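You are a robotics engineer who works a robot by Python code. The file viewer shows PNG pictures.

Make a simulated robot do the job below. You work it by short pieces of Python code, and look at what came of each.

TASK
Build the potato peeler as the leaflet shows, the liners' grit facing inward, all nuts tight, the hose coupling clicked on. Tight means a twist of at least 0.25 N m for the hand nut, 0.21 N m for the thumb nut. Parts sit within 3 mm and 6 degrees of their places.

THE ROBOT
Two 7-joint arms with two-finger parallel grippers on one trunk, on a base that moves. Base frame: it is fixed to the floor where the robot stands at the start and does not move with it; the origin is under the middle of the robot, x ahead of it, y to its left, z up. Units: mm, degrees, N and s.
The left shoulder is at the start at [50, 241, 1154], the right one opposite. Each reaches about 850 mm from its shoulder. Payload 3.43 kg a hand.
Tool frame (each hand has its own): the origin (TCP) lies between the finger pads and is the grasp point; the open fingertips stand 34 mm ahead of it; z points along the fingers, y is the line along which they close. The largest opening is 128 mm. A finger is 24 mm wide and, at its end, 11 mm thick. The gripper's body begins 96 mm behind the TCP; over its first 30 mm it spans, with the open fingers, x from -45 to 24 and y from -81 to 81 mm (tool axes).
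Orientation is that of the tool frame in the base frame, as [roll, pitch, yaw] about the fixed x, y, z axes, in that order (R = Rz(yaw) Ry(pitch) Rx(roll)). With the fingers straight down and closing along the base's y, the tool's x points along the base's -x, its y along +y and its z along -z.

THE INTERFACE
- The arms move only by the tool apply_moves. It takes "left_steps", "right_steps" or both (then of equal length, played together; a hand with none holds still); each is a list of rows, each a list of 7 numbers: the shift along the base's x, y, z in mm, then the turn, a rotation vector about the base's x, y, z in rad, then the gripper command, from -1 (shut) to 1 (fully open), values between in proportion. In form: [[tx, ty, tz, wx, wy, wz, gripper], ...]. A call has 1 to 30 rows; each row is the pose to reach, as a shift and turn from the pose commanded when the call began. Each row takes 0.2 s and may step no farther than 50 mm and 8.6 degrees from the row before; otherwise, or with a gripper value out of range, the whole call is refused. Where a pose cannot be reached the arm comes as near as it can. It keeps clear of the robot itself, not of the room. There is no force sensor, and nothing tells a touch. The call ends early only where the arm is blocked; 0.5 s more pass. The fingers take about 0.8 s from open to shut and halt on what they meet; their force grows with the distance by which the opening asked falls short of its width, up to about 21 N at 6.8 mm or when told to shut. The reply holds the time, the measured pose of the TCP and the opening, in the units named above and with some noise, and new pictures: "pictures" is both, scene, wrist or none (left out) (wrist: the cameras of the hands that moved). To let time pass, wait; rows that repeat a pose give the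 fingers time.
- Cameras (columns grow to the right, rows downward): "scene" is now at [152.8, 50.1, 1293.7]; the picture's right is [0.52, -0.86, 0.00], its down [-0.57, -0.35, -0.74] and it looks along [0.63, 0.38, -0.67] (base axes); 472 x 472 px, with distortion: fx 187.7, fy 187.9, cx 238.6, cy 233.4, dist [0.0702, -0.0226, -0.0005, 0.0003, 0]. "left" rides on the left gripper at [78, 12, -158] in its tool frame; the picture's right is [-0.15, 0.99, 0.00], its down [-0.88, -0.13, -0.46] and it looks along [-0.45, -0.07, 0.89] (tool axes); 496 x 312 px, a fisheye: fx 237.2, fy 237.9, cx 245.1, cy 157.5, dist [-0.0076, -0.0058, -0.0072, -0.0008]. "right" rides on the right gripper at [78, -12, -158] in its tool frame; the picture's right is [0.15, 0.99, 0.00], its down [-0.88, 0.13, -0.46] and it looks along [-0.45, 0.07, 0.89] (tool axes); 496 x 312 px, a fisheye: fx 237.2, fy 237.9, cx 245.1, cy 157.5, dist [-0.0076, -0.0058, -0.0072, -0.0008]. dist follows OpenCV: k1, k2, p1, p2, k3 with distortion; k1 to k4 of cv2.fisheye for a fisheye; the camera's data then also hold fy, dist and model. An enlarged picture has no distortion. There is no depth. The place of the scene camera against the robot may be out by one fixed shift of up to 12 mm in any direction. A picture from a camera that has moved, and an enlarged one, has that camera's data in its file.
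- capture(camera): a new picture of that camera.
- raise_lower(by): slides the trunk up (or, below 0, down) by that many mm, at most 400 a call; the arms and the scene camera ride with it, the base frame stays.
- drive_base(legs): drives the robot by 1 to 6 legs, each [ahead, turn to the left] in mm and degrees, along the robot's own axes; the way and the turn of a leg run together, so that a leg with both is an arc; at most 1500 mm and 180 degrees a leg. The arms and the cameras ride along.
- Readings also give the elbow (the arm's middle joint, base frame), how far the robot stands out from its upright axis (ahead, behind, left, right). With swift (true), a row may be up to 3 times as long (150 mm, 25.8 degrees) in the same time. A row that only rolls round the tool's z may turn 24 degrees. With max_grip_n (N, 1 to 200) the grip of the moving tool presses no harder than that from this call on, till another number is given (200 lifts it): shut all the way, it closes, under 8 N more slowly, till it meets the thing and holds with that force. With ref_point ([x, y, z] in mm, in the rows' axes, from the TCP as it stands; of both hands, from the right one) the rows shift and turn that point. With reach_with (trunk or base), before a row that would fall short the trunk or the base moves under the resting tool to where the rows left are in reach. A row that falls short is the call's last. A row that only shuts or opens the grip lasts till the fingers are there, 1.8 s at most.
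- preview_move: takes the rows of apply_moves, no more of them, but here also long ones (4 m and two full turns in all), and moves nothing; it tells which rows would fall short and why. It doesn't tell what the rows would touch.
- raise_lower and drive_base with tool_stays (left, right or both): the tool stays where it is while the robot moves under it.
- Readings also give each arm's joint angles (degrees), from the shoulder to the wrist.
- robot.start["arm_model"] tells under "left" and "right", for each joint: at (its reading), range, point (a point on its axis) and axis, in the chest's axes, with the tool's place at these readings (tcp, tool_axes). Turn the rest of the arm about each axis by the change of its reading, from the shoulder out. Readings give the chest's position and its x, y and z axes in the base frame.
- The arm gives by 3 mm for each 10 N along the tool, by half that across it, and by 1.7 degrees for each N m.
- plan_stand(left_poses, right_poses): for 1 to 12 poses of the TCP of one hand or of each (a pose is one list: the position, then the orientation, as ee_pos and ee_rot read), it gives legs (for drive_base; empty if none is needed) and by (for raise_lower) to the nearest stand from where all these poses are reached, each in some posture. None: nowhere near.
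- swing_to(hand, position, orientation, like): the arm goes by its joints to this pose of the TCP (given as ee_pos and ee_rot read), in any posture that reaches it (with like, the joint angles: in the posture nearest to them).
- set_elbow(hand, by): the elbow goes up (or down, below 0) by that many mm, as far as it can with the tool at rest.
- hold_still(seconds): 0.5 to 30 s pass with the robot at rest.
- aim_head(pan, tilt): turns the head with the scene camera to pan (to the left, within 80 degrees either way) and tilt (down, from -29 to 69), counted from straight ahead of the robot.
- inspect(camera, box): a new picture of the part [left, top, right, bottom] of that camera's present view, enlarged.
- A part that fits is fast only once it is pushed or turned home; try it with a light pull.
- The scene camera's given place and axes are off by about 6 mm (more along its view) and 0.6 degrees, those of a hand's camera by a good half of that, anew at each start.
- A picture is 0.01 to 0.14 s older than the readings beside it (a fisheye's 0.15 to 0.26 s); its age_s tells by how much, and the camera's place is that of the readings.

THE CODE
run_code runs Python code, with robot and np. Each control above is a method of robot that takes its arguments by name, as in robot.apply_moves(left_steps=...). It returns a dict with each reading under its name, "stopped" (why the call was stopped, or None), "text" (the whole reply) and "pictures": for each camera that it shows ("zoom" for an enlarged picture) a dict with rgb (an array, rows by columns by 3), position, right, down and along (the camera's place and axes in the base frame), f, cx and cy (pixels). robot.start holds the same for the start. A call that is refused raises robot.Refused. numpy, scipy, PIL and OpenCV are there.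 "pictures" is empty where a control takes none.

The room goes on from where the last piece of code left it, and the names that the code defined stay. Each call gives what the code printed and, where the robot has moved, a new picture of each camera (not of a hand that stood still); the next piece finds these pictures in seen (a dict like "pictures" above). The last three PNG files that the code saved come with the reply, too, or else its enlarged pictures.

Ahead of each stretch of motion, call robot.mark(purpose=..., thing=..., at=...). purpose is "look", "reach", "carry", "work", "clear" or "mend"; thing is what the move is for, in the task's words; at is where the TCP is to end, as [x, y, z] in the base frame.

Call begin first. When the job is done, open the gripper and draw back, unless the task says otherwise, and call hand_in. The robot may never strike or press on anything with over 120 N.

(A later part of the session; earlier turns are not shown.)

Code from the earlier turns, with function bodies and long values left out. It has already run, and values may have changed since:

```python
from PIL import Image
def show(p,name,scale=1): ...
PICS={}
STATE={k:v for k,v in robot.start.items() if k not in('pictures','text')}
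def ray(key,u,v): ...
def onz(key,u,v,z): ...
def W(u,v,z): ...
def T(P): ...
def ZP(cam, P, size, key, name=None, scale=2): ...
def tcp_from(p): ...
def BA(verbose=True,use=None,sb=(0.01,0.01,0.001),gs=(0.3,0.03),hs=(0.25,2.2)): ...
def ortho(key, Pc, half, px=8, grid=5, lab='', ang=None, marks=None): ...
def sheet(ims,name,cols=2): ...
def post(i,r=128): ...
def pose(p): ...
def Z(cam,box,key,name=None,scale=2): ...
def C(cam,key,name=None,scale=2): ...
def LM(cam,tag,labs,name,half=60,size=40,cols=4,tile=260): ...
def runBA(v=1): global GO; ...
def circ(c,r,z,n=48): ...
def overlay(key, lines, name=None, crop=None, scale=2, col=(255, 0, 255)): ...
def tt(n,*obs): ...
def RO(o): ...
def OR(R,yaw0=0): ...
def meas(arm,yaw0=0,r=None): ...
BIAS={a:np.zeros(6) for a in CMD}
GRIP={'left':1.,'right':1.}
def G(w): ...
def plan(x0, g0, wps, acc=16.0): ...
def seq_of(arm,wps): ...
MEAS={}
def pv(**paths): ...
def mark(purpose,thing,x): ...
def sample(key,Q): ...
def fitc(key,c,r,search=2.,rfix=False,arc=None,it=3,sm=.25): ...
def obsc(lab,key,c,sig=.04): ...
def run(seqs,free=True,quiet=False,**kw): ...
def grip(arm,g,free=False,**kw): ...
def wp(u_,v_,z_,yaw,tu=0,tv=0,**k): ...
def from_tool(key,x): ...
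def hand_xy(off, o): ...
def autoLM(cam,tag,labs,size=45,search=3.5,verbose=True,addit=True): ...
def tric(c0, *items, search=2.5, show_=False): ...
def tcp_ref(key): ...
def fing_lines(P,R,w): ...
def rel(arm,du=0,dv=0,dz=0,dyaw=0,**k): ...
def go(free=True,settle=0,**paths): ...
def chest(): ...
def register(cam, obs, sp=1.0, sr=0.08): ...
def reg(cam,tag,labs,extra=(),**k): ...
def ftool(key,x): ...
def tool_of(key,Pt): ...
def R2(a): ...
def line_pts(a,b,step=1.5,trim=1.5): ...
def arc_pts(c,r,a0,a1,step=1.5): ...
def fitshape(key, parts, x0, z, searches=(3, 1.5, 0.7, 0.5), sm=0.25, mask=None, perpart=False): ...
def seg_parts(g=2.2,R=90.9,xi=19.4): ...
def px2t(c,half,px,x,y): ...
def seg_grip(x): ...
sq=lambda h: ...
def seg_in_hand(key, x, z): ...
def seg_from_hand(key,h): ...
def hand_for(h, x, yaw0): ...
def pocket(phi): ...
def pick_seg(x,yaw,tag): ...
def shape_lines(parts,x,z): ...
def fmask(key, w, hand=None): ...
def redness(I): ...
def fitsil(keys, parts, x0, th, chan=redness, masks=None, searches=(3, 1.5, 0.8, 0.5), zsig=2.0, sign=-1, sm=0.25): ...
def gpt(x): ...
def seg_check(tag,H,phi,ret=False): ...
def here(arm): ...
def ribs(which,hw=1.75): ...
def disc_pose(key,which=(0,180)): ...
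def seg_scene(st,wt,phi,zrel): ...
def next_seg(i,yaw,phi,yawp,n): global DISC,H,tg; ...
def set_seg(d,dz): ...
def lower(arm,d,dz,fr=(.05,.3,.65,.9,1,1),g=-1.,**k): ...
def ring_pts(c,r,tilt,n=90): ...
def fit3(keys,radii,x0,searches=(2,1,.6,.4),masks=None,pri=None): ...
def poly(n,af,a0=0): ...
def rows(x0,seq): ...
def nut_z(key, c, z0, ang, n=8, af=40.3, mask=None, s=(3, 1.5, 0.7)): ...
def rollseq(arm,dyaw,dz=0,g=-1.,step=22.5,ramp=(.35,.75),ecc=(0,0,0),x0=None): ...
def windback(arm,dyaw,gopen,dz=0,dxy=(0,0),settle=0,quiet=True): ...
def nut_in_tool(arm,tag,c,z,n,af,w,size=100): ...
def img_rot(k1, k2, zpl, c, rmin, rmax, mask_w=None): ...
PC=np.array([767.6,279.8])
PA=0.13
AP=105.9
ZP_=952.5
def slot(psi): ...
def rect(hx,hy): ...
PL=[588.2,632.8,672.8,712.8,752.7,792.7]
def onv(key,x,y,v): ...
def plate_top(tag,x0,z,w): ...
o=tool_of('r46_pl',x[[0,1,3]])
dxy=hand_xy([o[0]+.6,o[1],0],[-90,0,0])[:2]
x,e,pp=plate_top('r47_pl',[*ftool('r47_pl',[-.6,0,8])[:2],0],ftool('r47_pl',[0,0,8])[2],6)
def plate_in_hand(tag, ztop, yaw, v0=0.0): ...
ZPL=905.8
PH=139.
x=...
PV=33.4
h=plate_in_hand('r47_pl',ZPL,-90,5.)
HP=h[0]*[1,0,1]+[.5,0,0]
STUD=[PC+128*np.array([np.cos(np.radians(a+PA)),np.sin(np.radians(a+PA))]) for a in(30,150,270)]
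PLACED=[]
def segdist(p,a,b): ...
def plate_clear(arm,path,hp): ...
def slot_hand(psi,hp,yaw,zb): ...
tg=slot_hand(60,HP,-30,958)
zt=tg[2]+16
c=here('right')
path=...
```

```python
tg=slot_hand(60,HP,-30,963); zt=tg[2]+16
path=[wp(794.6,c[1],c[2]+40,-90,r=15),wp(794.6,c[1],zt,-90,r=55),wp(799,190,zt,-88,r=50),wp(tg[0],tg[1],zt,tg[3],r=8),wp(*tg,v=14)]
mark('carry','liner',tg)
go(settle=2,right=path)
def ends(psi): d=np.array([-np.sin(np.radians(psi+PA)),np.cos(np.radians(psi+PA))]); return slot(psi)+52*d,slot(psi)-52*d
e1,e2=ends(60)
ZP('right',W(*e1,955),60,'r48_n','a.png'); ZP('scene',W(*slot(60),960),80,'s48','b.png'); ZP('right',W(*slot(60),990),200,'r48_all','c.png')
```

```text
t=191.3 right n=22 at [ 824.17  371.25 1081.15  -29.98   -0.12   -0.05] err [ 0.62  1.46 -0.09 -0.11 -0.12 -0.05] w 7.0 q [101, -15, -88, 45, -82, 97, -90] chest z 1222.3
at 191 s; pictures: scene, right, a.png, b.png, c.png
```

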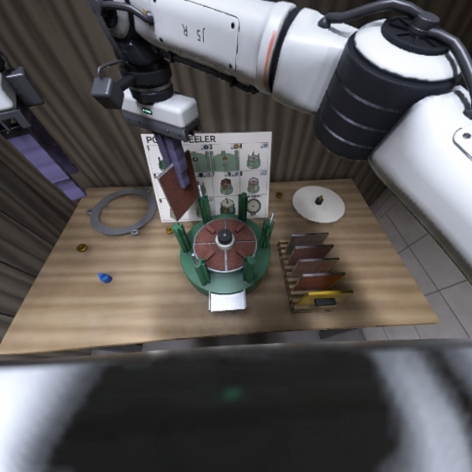

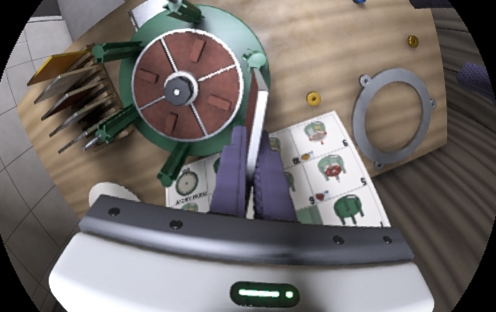

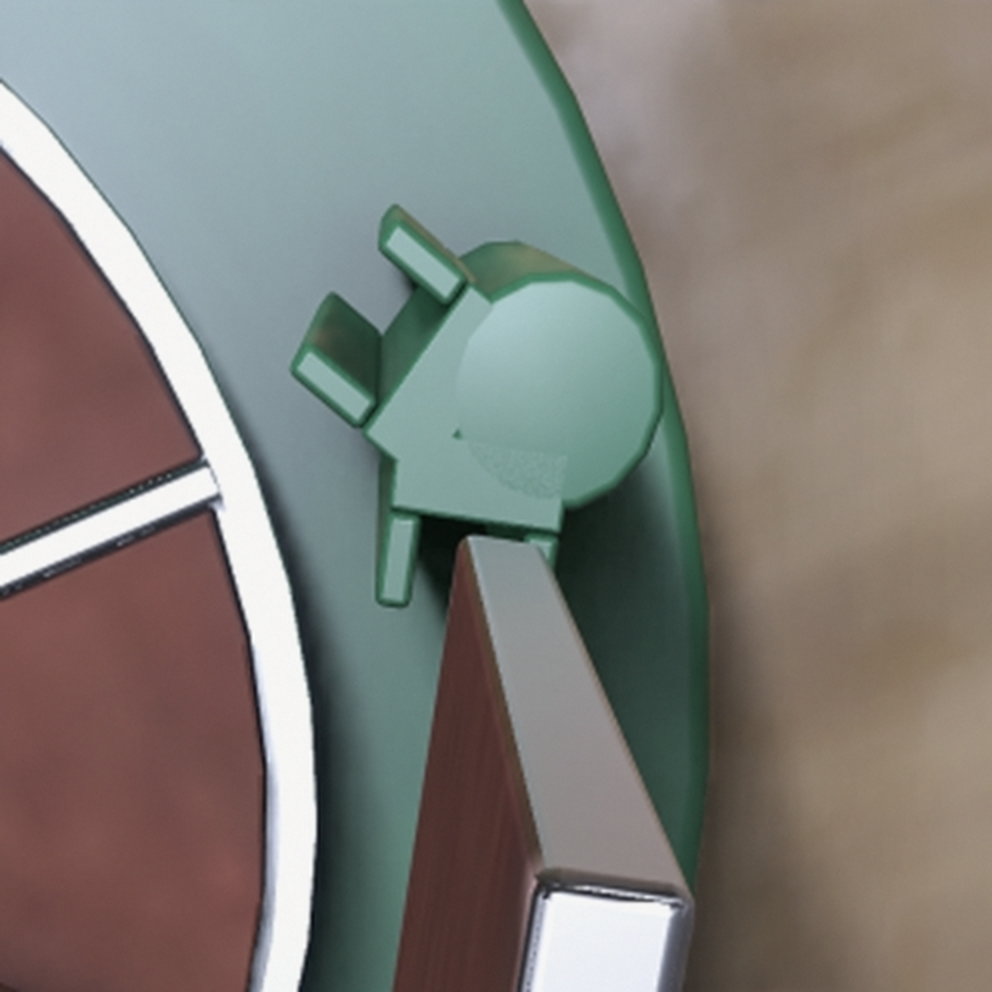

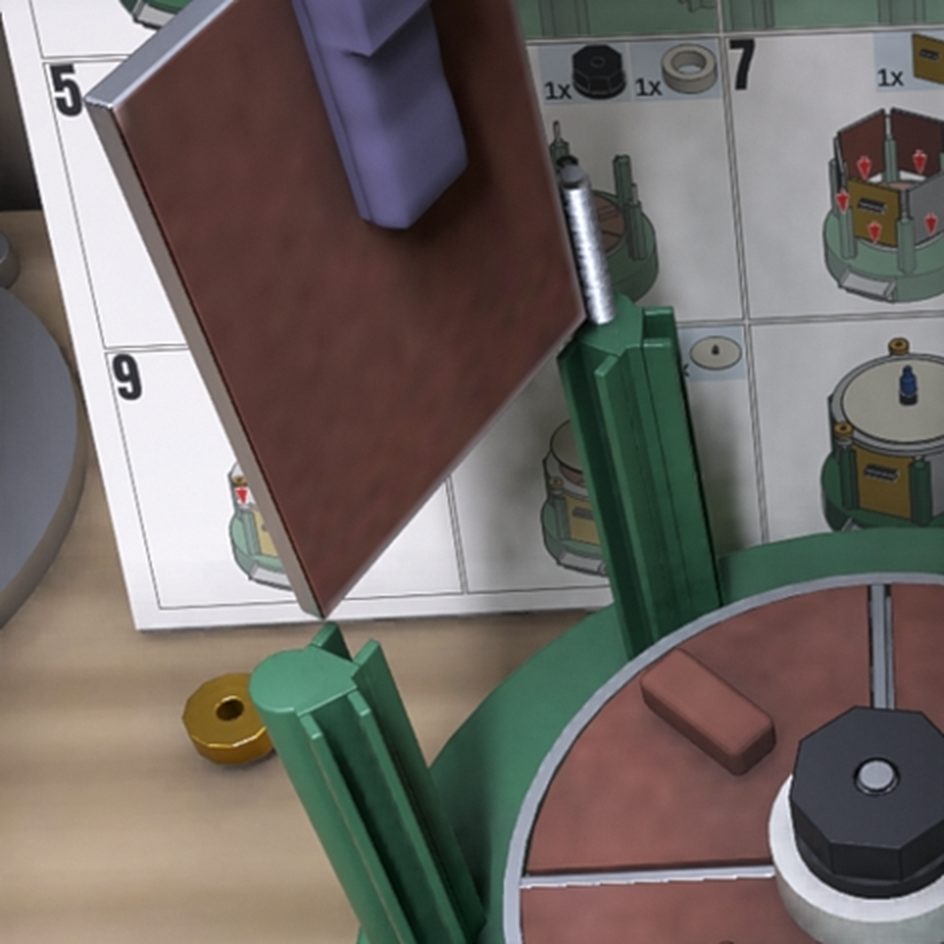

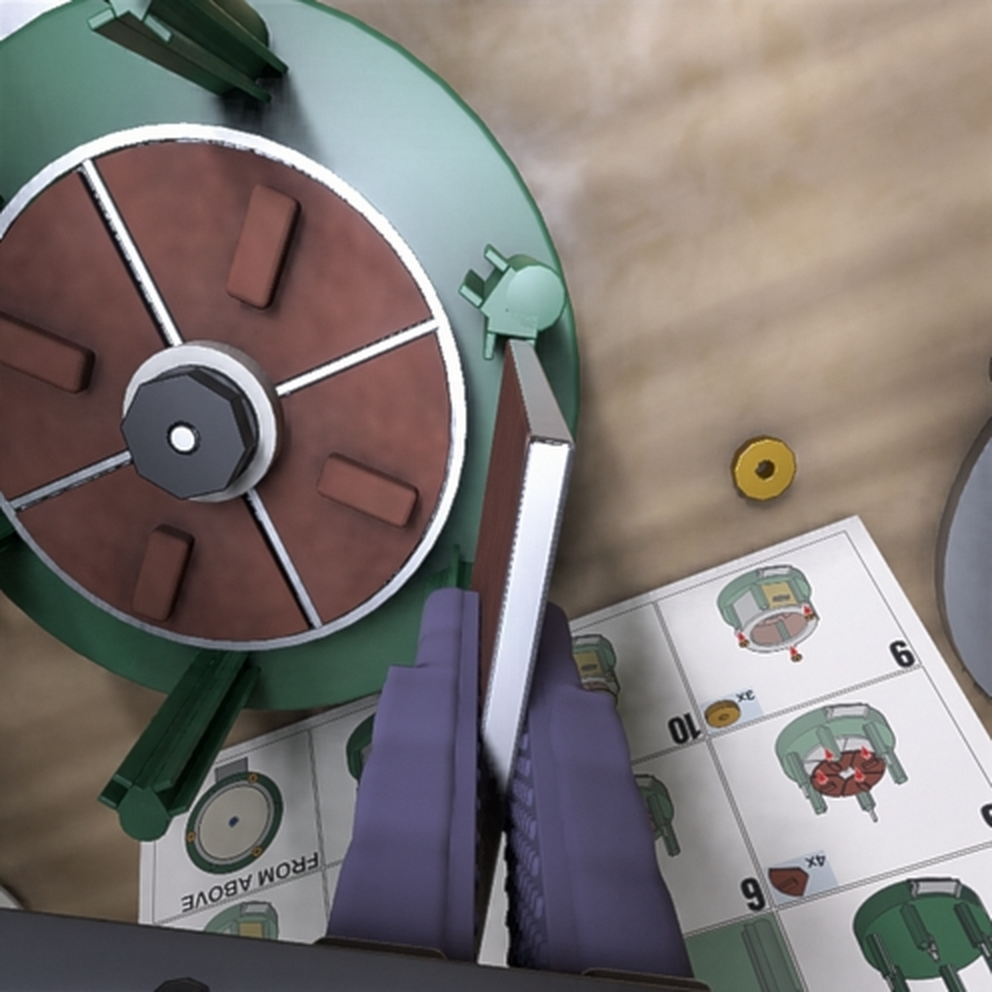

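```python
tt('near bottom inner',('r48_n',462,537),('s48',323,618)); tt('near top inner',('r48_n',536,878),('s48',107,109))
def post_parts(sgn):
    # top of the post at the slot's end t=sgn*54.25, in the slot's frame (x outward, y along), origin at the slot's centre
    ps=[line_pts((-6.9,47.3),(-6.9,53.5),.4,.3),line_pts((-4.4,47.3),(-4.4,53.5),.4,.3),line_pts((-6.6,46.6),(-4.7,46.6),.3,.2),line_pts((-4,54.25),(4,54.25),.4,.3),
        line_pts((4.4,47.3),(4.4,53.5),.4,.3),line_pts((6.9,47.3),(6.9,53.5),.4,.3)]
    # mirror images on the post's other side
    a=np.radians(30); m=np.array([np.cos(a),np.sin(a)]); M=2*np.outer(m,m)-np.eye(2); o=np.array([AP,0])
    ps2=[((p+o)@M.T-o,n@M.T) for p,n in ps]
    c=128*m-o; ps3=[arc_pts(c,8.1,-40,100,.5)]
    return [(p*[1,sgn],n*[1,sgn]) for p,n in ps[:4]+ps2+ps3]
def fit_xy(key,parts,x0,z,searches=(2,1,.5,.35)):
    # translation only, by edge score
    Pm=np.concatenate([p[0] for p in parts])@R2(x0[2]).T; Nm=np.concatenate([p[1] for p in parts])@R2(x0[2]).T; c=np.array(x0[:2],float)
    for s,st in((searches[0],.2),(.3,.05)):
        o=np.arange(-s,s+1e-6,st); O=np.stack(np.meshgrid(o,o,indexing='ij'),-1).reshape(-1,2)
        Q=c+O[:,None]+Pm[None]; f=lambda t:sample(key,np.concatenate([Q+Nm*t,np.full(Q.shape[:2]+(1,),z)],-1))
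        sc=np.sqrt(np.linalg.norm(f(.2)-f(-.2),axis=-1)).mean(1); c=c+O[sc.argmax()]
    return np.r_[c,x0[2]],float(sc.max()/np.median(sc))
xp,q=fit_xy('r48_n',post_parts(1),[*slot(60),60+PA],ZP_,(3,)); print(xp,slot(60),q)
zb=964
def end_parts(sgn): return [line_pts((-3,sgn*52),(3,sgn*52),.3,.5)]
for zb in(960,965):
    a=T(onz('r48_n',462,537,zb))[:2]; b=T(onz('r48_n',540,542,zb))[:2]; print(zb,(a-xp[:2])@R2(xp[2]),(b-xp[:2])@R2(xp[2]))
overlay('r48_n',shape_lines(post_parts(1),xp,ZP_),'a.png')
for n,uv in(('near',(323,618)),('far',(585,318))):
    for zb in(960,962,964): print(n,zb,(T(onz('s48',*uv,zb))[:2]-slot(60))@R2(60+PA))
```

```text
near bottom inner [773.55 396.46 967.07] [0.9, 0.9]
near top inner [ 773.85  396.63 1105.4 ] [1.4, 1.4]
[820.74 369.73  60.13] [820.34 371.63] 1.0903428792953491
960 [-0.55 52.89] [ 5.73 53.41]
965 [-0.73 53.32] [ 5.44 53.83]
near 960 [ 3.65 50.01]
near 962 [ 2.25 51.06]
near 964 [ 0.84 52.1 ]
far 960 [  2.85 -55.35]
far 962 [  1.45 -53.77]
far 964 [  0.05 -52.19]
at 191 s; pictures: a.png
```

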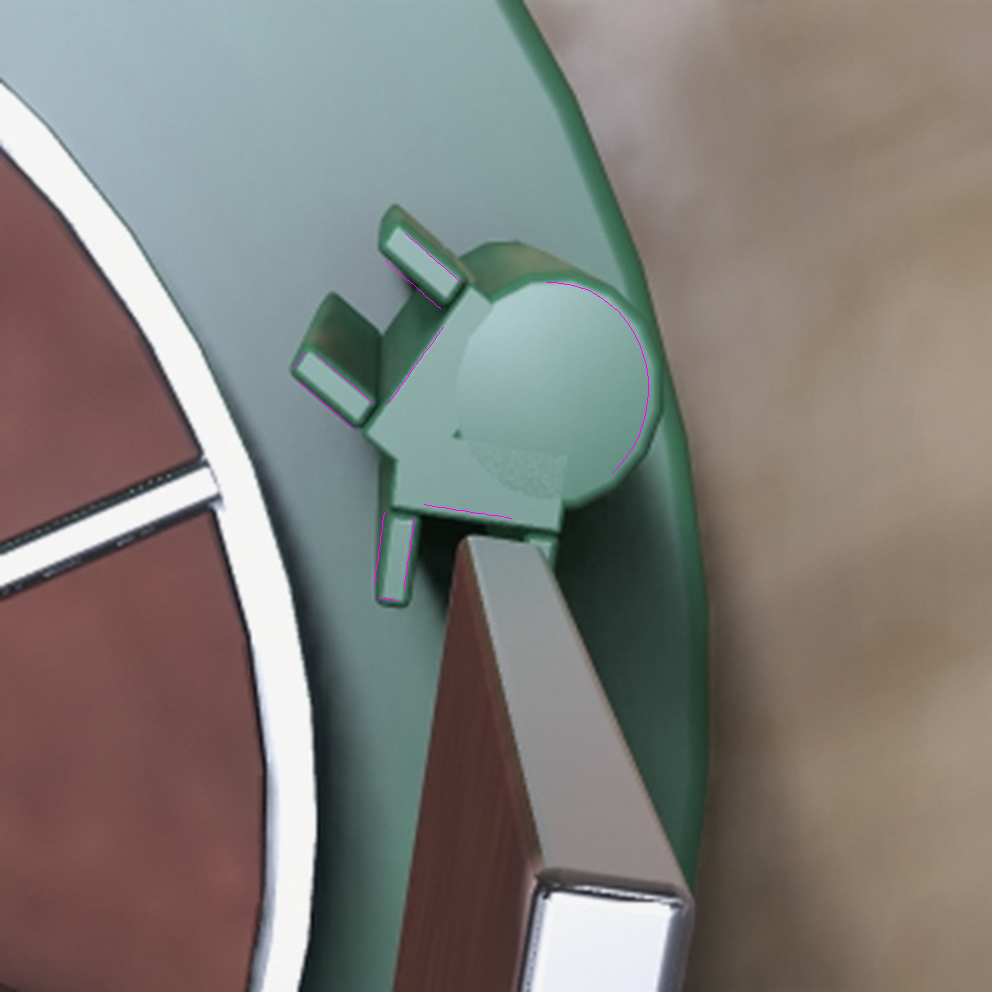

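```python
PH=138.3
def insert_plate(arm,psi,dr,dt,dyaw,zb,thing='liner'):
    d=R2(psi+PA)@np.array([dr,dt]); c=here(arm)
    mark('carry',thing,c[:3]+[d[0],d[1],830-zb])
    e0=MEAS[arm][2]-here(arm)[2]; dz=ZP_-7-zb
    lower(arm,[d[0],d[1],dyaw],dz,fr=(.08,.45,.85,1))
    e=MEAS[arm][2]-here(arm)[2]
    if e>3: print('resistance',e); return False
    go(free=False,**{arm:[rel(arm,0,0,830.2-(ZP_-7),v=30)]},settle=1)
    return True
ok=insert_plate('right',60,-2.1,-1.55,.3,966.5)
ZP('right',W(*e1,955),90,'r49_n','a.png'); ZP('scene',W(*slot(60),910),90,'s49','b.png')
```

```text
t=192.4 right n=4 at [ 824.87  368.45 1060.06  -29.94   -0.19   -0.07] err [ 0.71  0.52 -0.13 -0.32 -0.13 -0.05] w 7.0 q [99, -14, -89, 47, -83, 95, -90] chest z 1222.3
t=193.9 right n=7 at [823.74 367.9  944.45 -29.88  -0.05  -0.07] err [-0.42 -0.03 -0.44 -0.26  0.01 -0.05] w 7.0 q [88, -13, -96, 50, -88, 85, -88] chest z 1222.3
at 194 s; pictures: scene, right, a.png, b.png
```

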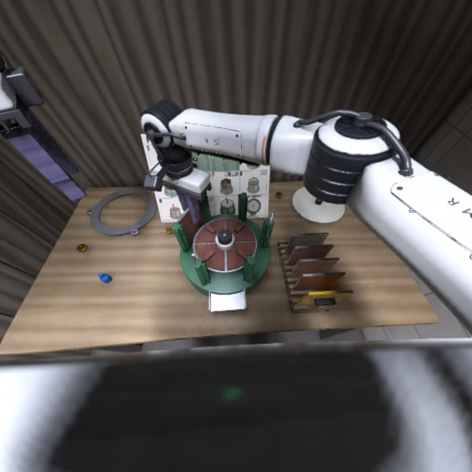

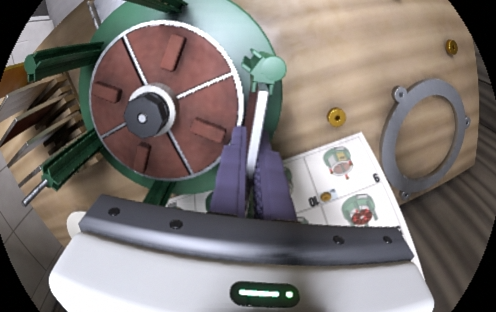

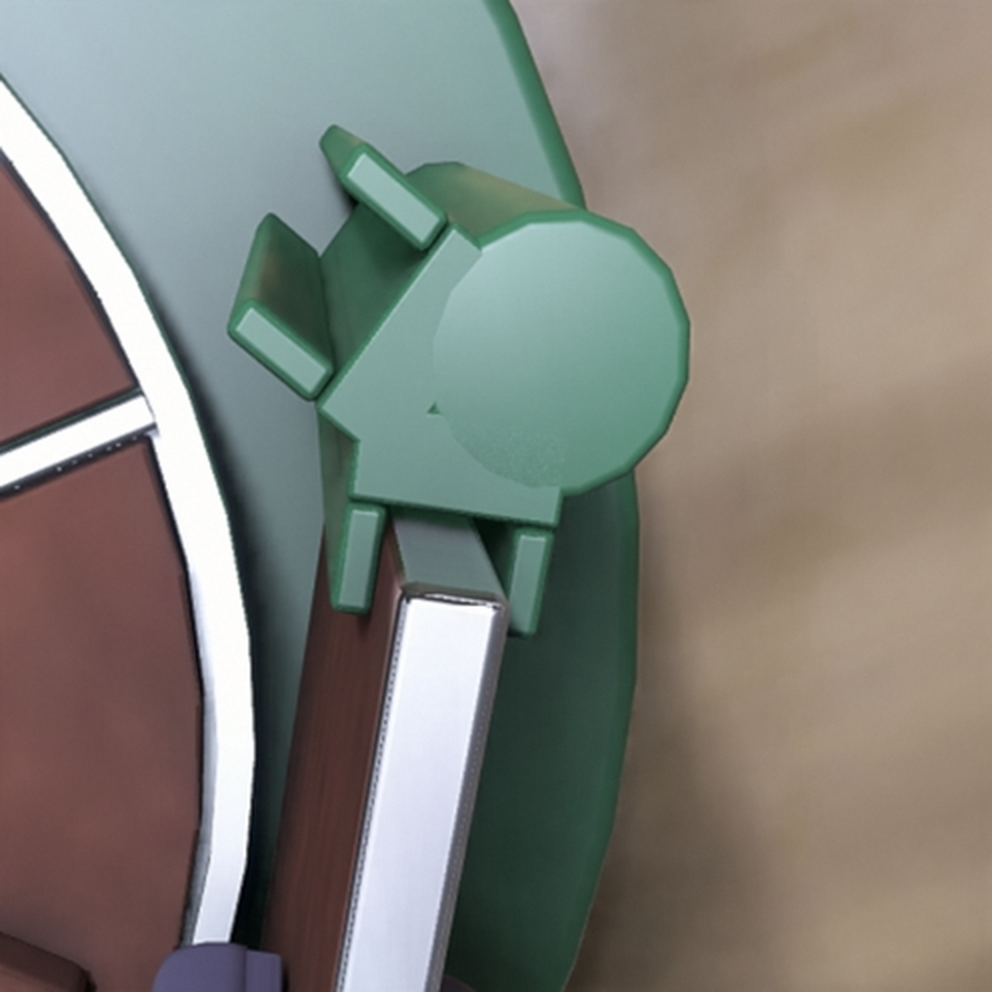

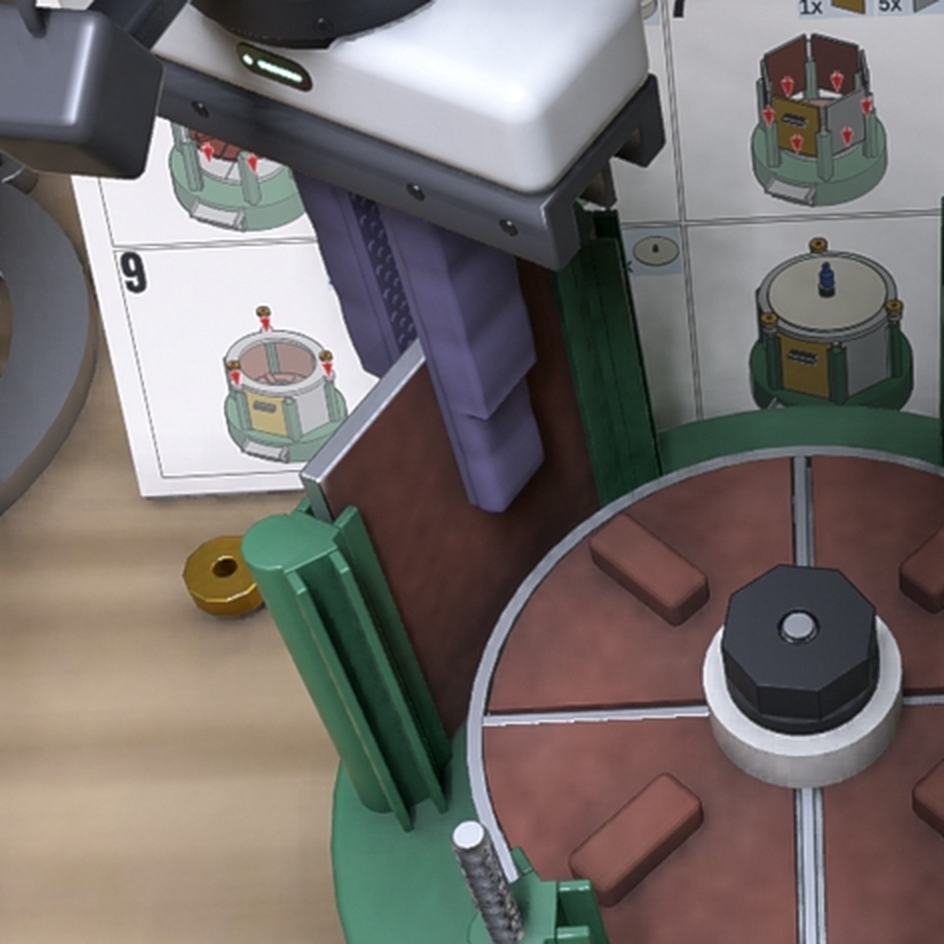

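```python
tt('top before release',('r49_n',402,592),('s49',317,483))
PLACED.append(60)
def fetch_plate(i,thing='liner'):
    global HP
    c=here('right'); mark('clear','liner',[c[0],c[1],1045]); grip('right',G(20),quiet=True)
    mark('reach',thing,[PL[i],PV,895])
    go(right=[wp(c[0],c[1],1060,c[3],r=35),wp(PL[i],PV,1050,-90,r=60),wp(PL[i],PV,895,-90,v=34)])
    grip('right',-1); assert 5<STATE['right_width']<9
    tag=f'r_pl{i}'; ZP('right',W(PL[i],PV+35,890),130,tag,'c.png'); h=plate_in_hand(tag,ZPL,-90); print('in hand',h); HP=h[0]*[1,0,1]+[.5,0,0]
    assert abs(HP[0])<4 and h[2]<.3
fetch_plate(3)
ZP('scene',W(*slot(60),930),70,'s50','b.png')
tg=slot_hand(0,HP,-90,960); zt=tg[2]+22; c=here('right'); print(tg)
path=[wp(c[0],c[1],zt,-90,r=45),wp(873,70,zt,-90,r=60),wp(tg[0],tg[1],zt,tg[3],r=8),wp(*tg,v=14)]
plate_clear('right',path,HP); pv(right=path)
```

```text
top before release [773.18 393.48 968.82] [1.1, 1.1]
t=198.9 right n=19 at [714.86  32.82 896.38 -90.1    0.05   0.04] err [ 0.44 -0.58  1.38 -0.1   0.05  0.04] w 19.9 q [84, 54, -101, 115, -100, 78, -29] chest z 1223.8
t=199.7 right n=1 at [714.49  32.71 896.06 -90.08   0.05   0.13] err [-0.15 -0.4   0.37 -0.03  0.03  0.11] w 6.8 q [84, 54, -101, 115, -100, 78, -29] chest z 1223.8
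in hand (array([-0.59,  0.52, -9.74]), np.float64(0.2044986198324345), 0.06418630737518079, array([715.83,  31.05,   0.15]))
[ 873.5   280.13 1088.56  -89.87]
clearance: studs 6.0, over posts 7.5, over plates 99.0
19 rows: every row is in reach
at 200 s; pictures: scene, right, c.png, b.png
```

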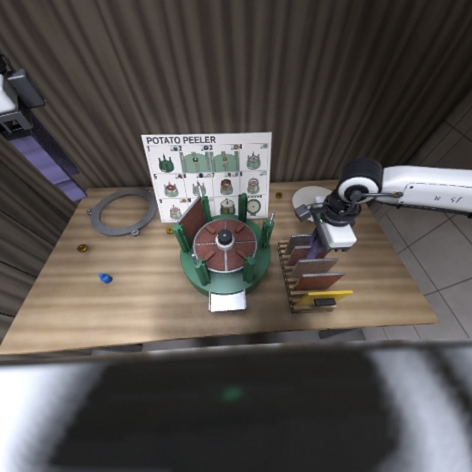

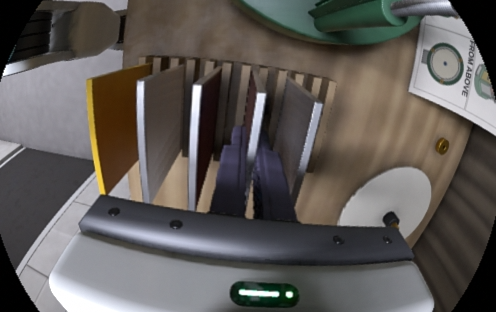

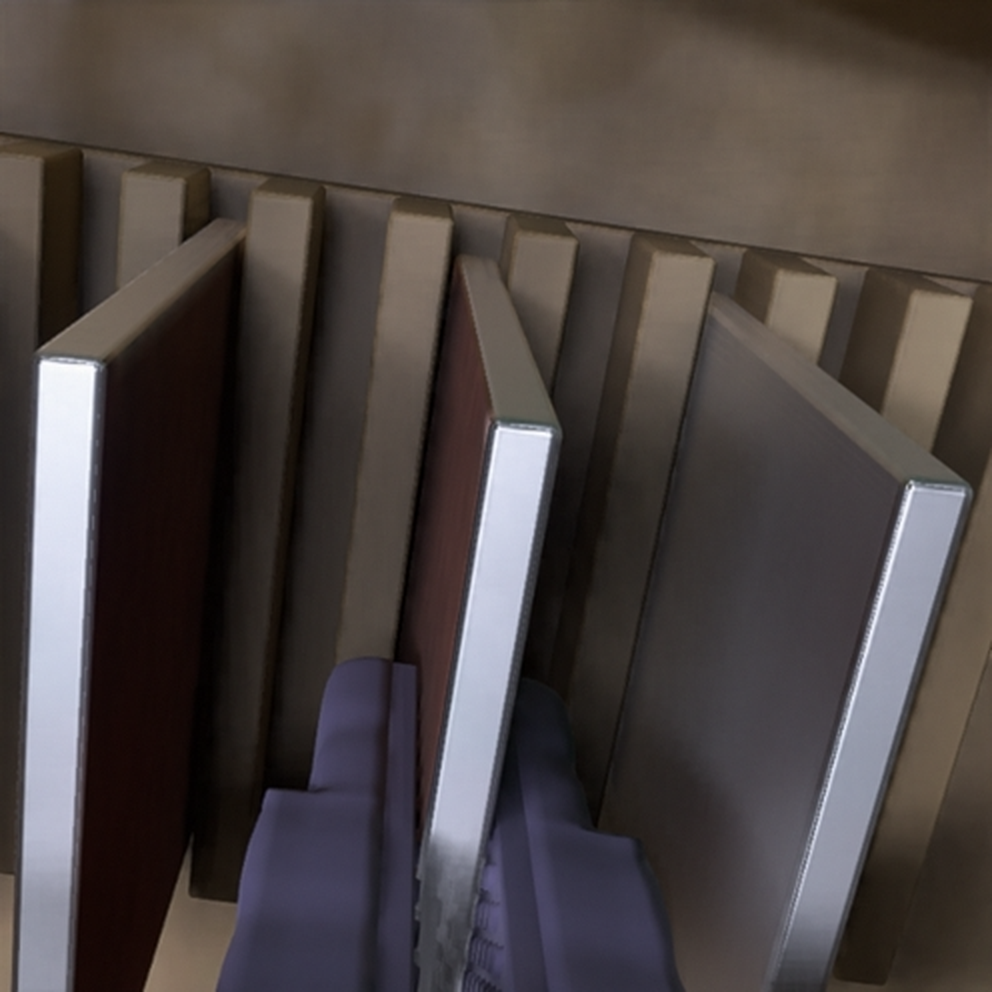

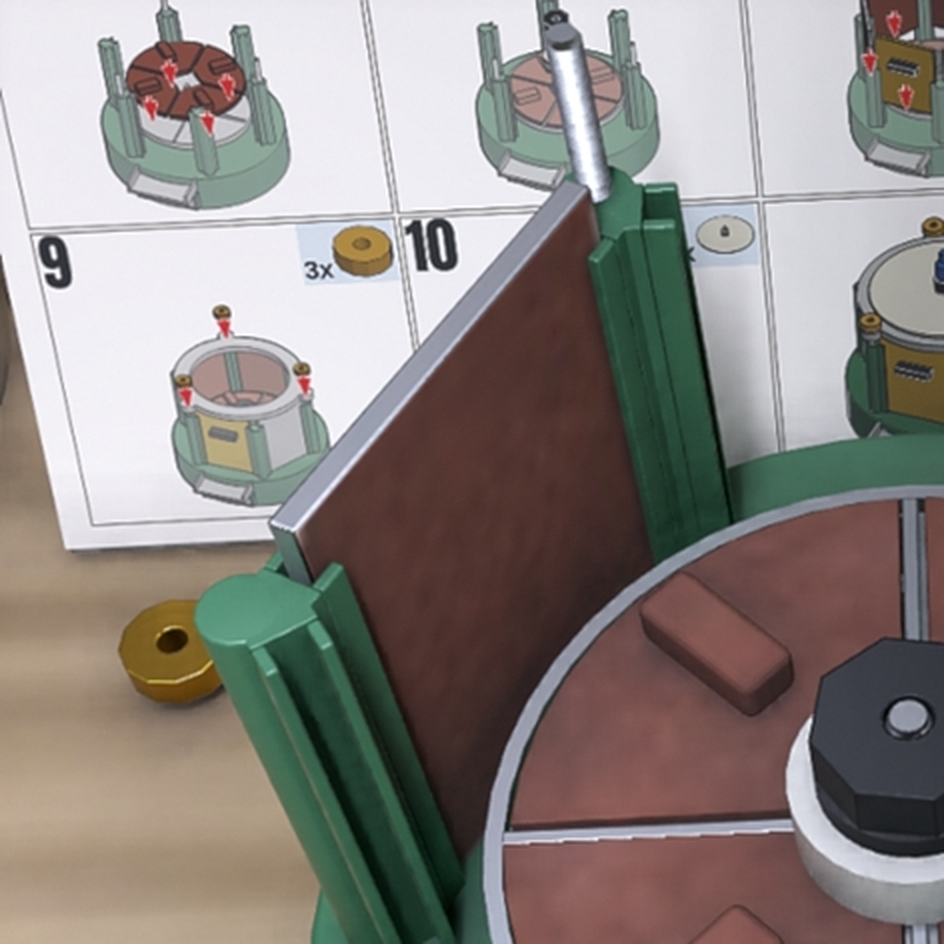

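```python
print(here('right'), tg, HP)
for p in path: print(p)
mark('carry','liner',tg[:3])
r=go(settle=2,right=path)
print(here('right'))
```

```text
[714.64  33.11 895.69 -90.05   0.02   0.02] [ 873.5   280.13 1088.56  -89.87] [-0.09  0.   -9.74]
{'x': array([ 714.64,   33.11, 1110.56,  -90.  ,    0.  ,    0.  ]), 'r': 45}
{'x': array([ 873.  ,   70.  , 1110.56,  -90.  ,    0.  ,    0.  ]), 'r': 60}
{'x': array([ 873.5 ,  280.13, 1110.56,  -89.87,    0.  ,    0.  ]), 'r': 8}
{'x': array([ 873.5 ,  280.13, 1088.56,  -89.87,    0.  ,    0.  ]), 'v': 14}
t=204.0 right n=21 at [ 871.69  279.9  1089.58  -90.17    0.01    0.08] err [-1.81 -0.23  1.02 -0.3   0.01  0.08] w 0.3 q [102, -3, -91, 48, -80, 97, -39] chest z 1219.6
[ 872.6   280.01 1089.07  -90.02    0.01    0.04]
at 204 s; pictures: scene, right
```

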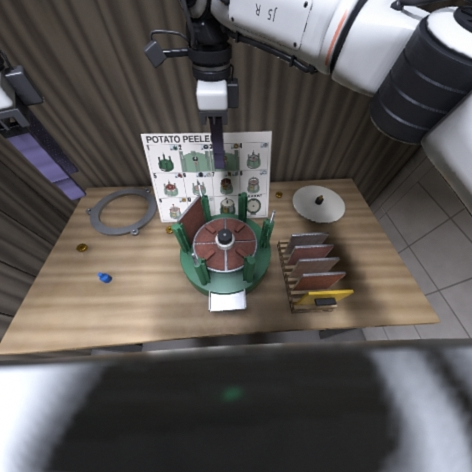

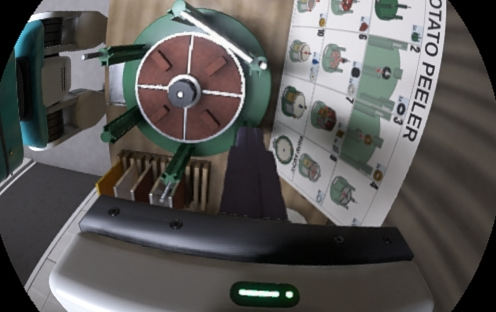

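```python
print(r['text'][:1500])
ZP('scene',W(700,33,850),130,'rk_a','rk_a.png')
ZP('right',W(700,33,880),140,'rk_b','rk_b.png')
import inspect
print(GRIP)
```

```text
t: 204.0
left_ee_pos: [599.7, 742.6, 1126.7]
left_ee_rot: [179.9, -0.1, 135.1]
left_width: 70.2
left_joint angles: [106.2, 55.1, -85.6, 98.7, 102.1, -106.0, -13.6]
left_elbow: [346.5, 875.7, 1275.3]
right_ee_pos: [766.5, 501.1, 1088.2]
right_ee_rot: [-179.9, 0.0, 105.1]
right_width: 0.3
right_joint angles: [102.1, -3.3, -90.7, 47.6, -80.0, 97.0, -39.4]
right_elbow: [626.3, 236.0, 1286.6]
right joints allow a turn about the tool's z of: [210.0, -130.0]
trunk travel left (down, up): [-394.0, 8.0]
robot x, y, heading: [236.7, 346.8, 14.7]
stands out: [618.0, 280.0, 548.0, 295.0]
chest position: [235.3, 347.5, 1219.6]
chest axes: [[0.969, 0.247, 0.0], [-0.247, 0.969, 0.0001], [0.0, -0.0001, 1.0]]
head pan, tilt: [-3.0, 56.0]
{'left': 0.09375, 'right': -1}
at 204 s; pictures: rk_a.png, rk_b.png
```

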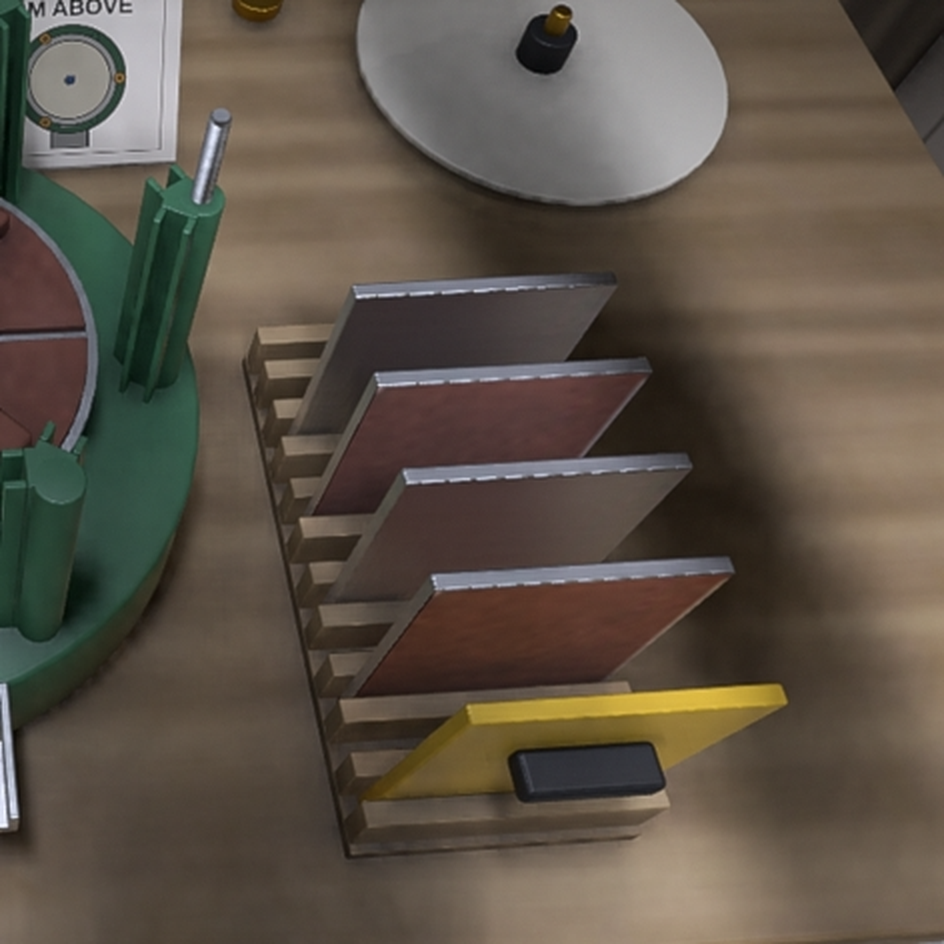

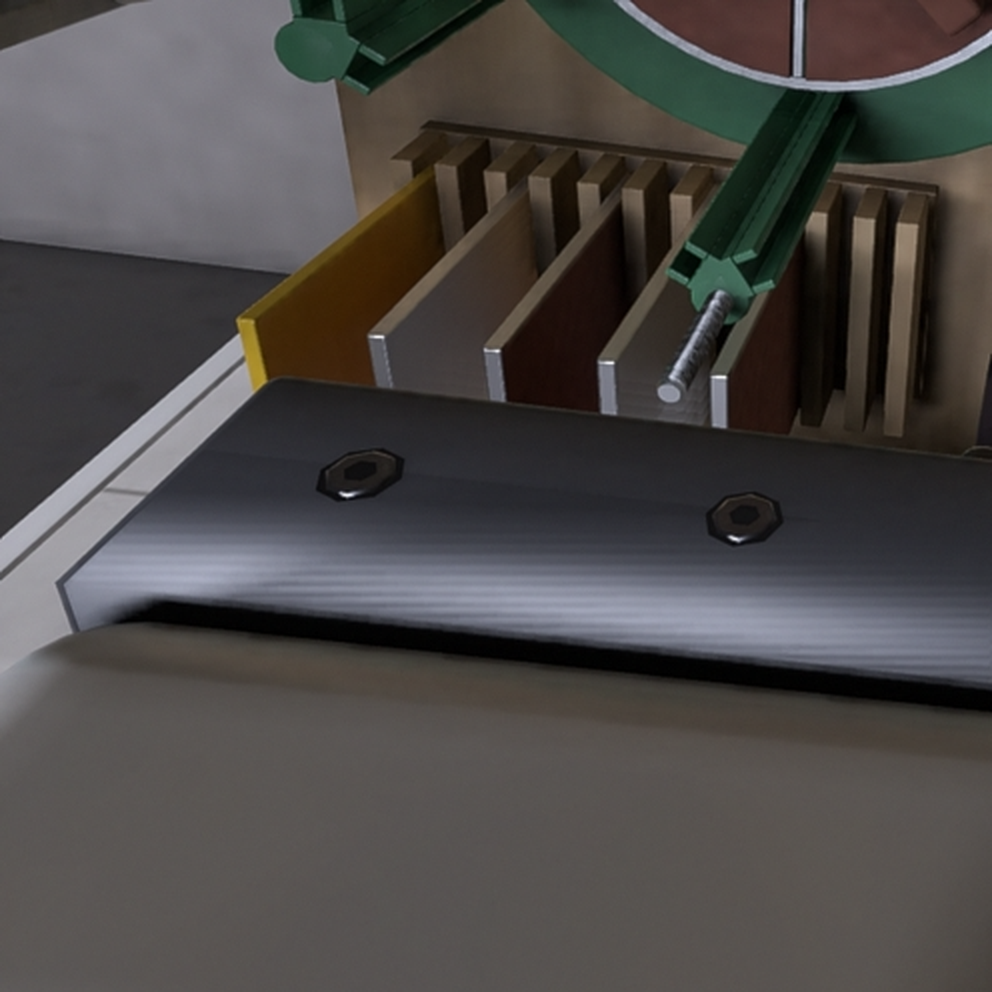

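```python
print([k for k in PICS][-25:])
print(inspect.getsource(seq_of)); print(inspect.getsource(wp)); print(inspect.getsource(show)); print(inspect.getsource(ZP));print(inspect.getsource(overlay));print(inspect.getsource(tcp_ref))
show('r_pl3','a.png')
```

```text
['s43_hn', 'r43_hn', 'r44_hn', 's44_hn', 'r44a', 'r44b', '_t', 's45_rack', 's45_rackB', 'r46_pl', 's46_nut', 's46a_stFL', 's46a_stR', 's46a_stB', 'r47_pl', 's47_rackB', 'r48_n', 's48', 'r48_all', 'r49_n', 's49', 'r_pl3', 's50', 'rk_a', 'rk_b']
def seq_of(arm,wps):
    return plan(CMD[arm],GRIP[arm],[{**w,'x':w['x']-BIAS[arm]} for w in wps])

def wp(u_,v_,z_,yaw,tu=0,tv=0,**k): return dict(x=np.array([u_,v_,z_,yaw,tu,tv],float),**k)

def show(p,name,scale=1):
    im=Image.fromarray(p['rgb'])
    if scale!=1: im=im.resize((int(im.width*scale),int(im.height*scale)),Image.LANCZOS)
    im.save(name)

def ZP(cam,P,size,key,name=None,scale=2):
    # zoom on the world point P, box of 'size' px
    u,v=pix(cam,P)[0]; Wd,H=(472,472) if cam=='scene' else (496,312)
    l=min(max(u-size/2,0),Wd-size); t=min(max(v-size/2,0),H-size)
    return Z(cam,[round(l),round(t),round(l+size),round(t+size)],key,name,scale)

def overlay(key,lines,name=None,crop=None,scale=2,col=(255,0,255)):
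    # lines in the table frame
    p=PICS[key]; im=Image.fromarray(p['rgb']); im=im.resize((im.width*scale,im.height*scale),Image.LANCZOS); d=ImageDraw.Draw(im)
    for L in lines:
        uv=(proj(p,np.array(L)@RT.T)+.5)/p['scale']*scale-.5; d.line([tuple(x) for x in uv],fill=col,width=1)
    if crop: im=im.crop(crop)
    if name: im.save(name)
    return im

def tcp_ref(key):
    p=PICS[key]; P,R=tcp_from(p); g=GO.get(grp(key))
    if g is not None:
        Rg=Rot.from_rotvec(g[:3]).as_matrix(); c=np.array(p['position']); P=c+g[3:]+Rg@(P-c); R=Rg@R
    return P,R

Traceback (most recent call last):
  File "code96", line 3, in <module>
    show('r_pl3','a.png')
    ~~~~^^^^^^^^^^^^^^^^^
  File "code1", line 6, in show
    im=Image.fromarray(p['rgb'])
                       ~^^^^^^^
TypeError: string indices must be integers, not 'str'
at 204 s; pictures: none, as the robot has not moved
```

```python
sheet(['r46_pl','r47_pl','r_pl3','r48_n'],'a.png') if 0 else None
ims=[Image.fromarray(PICS[k]['rgb']).resize((700,700),Image.LANCZOS) for k in ['r46_pl','r47_pl','r_pl3','s50']]
im=Image.new('RGB',(1400,1400))
for i,x in enumerate(ims): im.paste(x,(700*(i%2),700*(i//2)))
im.save('a.png')
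def plate_lines(u,v,zt,L=52,t=3,H=138):
    return [[(u-t,v-L,zt),(u-t,v+L,zt),(u+t,v+L,zt),(u+t,v-L,zt),(u-t,v-L,zt)],[(u-t,v+L,zt),(u-t,v+L,zt-H)],[(u-t,v-L,zt),(u-t,v-L,zt-H)]]
overlay('rk_a',sum([plate_lines(PL[i],PV,ZPL) for i in range(5)],[]),'b.png')
```

```text
at 204 s; pictures: a.png, b.png
```

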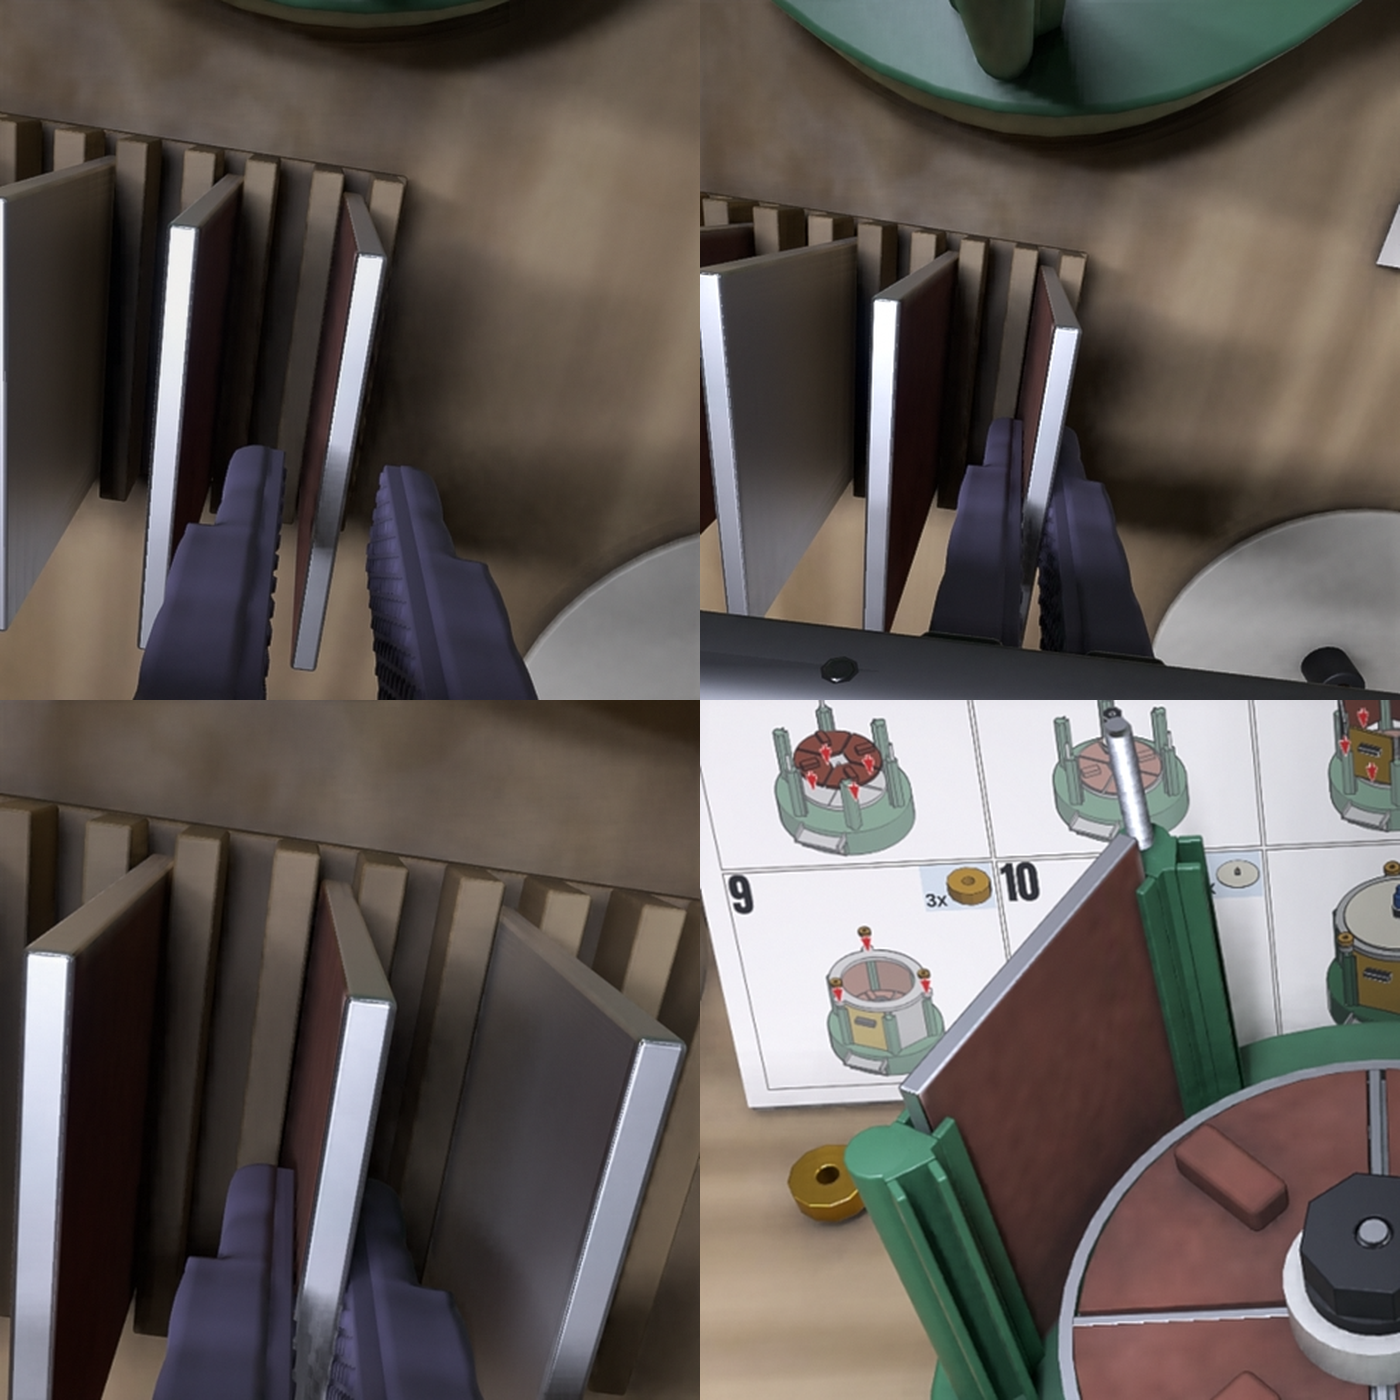

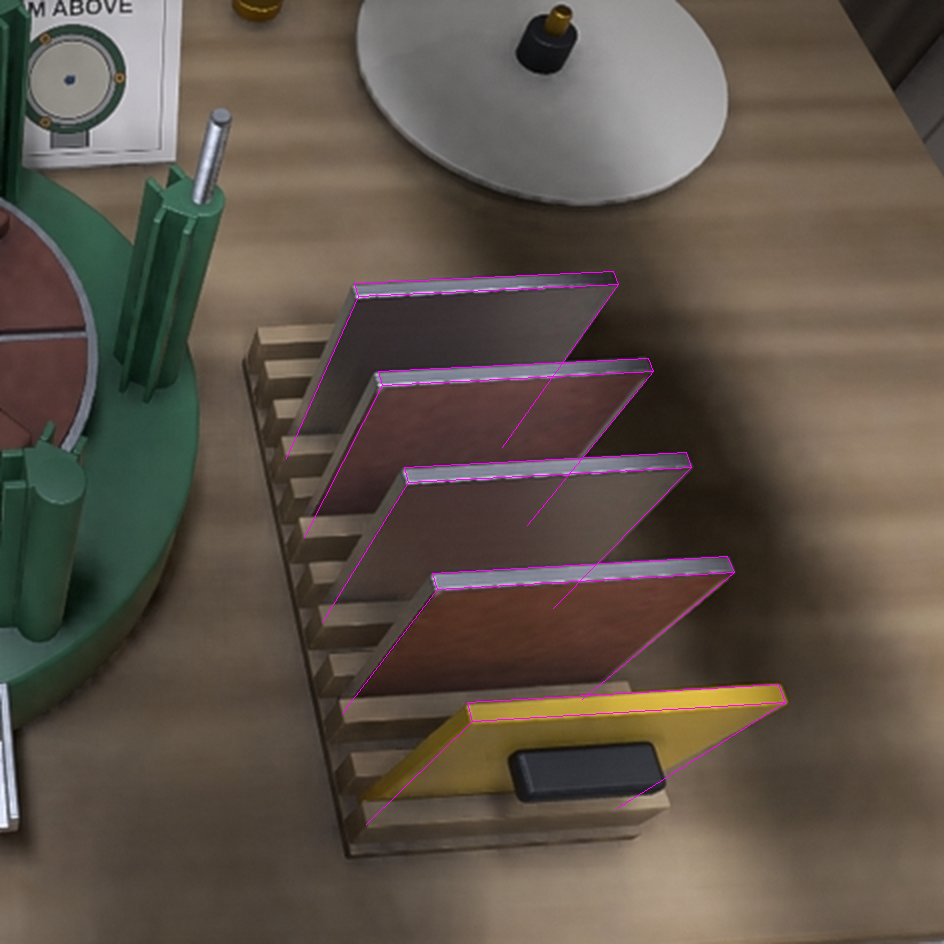

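```python
mark('mend','liner',[PL[3],PV,880])
go(right=[wp(PL[3],PV,1050,-90,r=60,g=G(18)),wp(PL[3],PV,880,-90,v=34)],settle=1)
ZP('right',W(PL[3],PV+25,890),150,'r_pl3o','a.png')
r=grip('right',-1); print(STATE['right_width'])
ZP('right',W(PL[3],PV+35,890),130,'r_pl3b','b.png'); h=plate_in_hand('r_pl3b',ZPL,-90); print('in hand',h)
```

```text
t=207.3 right n=15 at [714.63  33.86 879.04 -90.04   0.1   -0.01] err [ 0.22  0.46 -0.96 -0.04  0.1  -0.01] w 18.0 q [82, 54, -101, 114, -102, 75, -29] chest z 1226.6
t=208.3 right n=1 at [714.46  33.17 878.99 -89.75   0.09   0.09] err [-0.06 -0.46 -0.53  0.27  0.04  0.09] w 6.9 q [82, 54, -101, 114, -102, 76, -29] chest z 1226.6
6.9
in hand (array([ -0.34,   0.43, -26.81]), np.float64(-0.023347226027777446), 0.07489206202095611, array([715.66,  32.36,   0.29]))
at 208 s; pictures: scene, right, a.png, b.png
```

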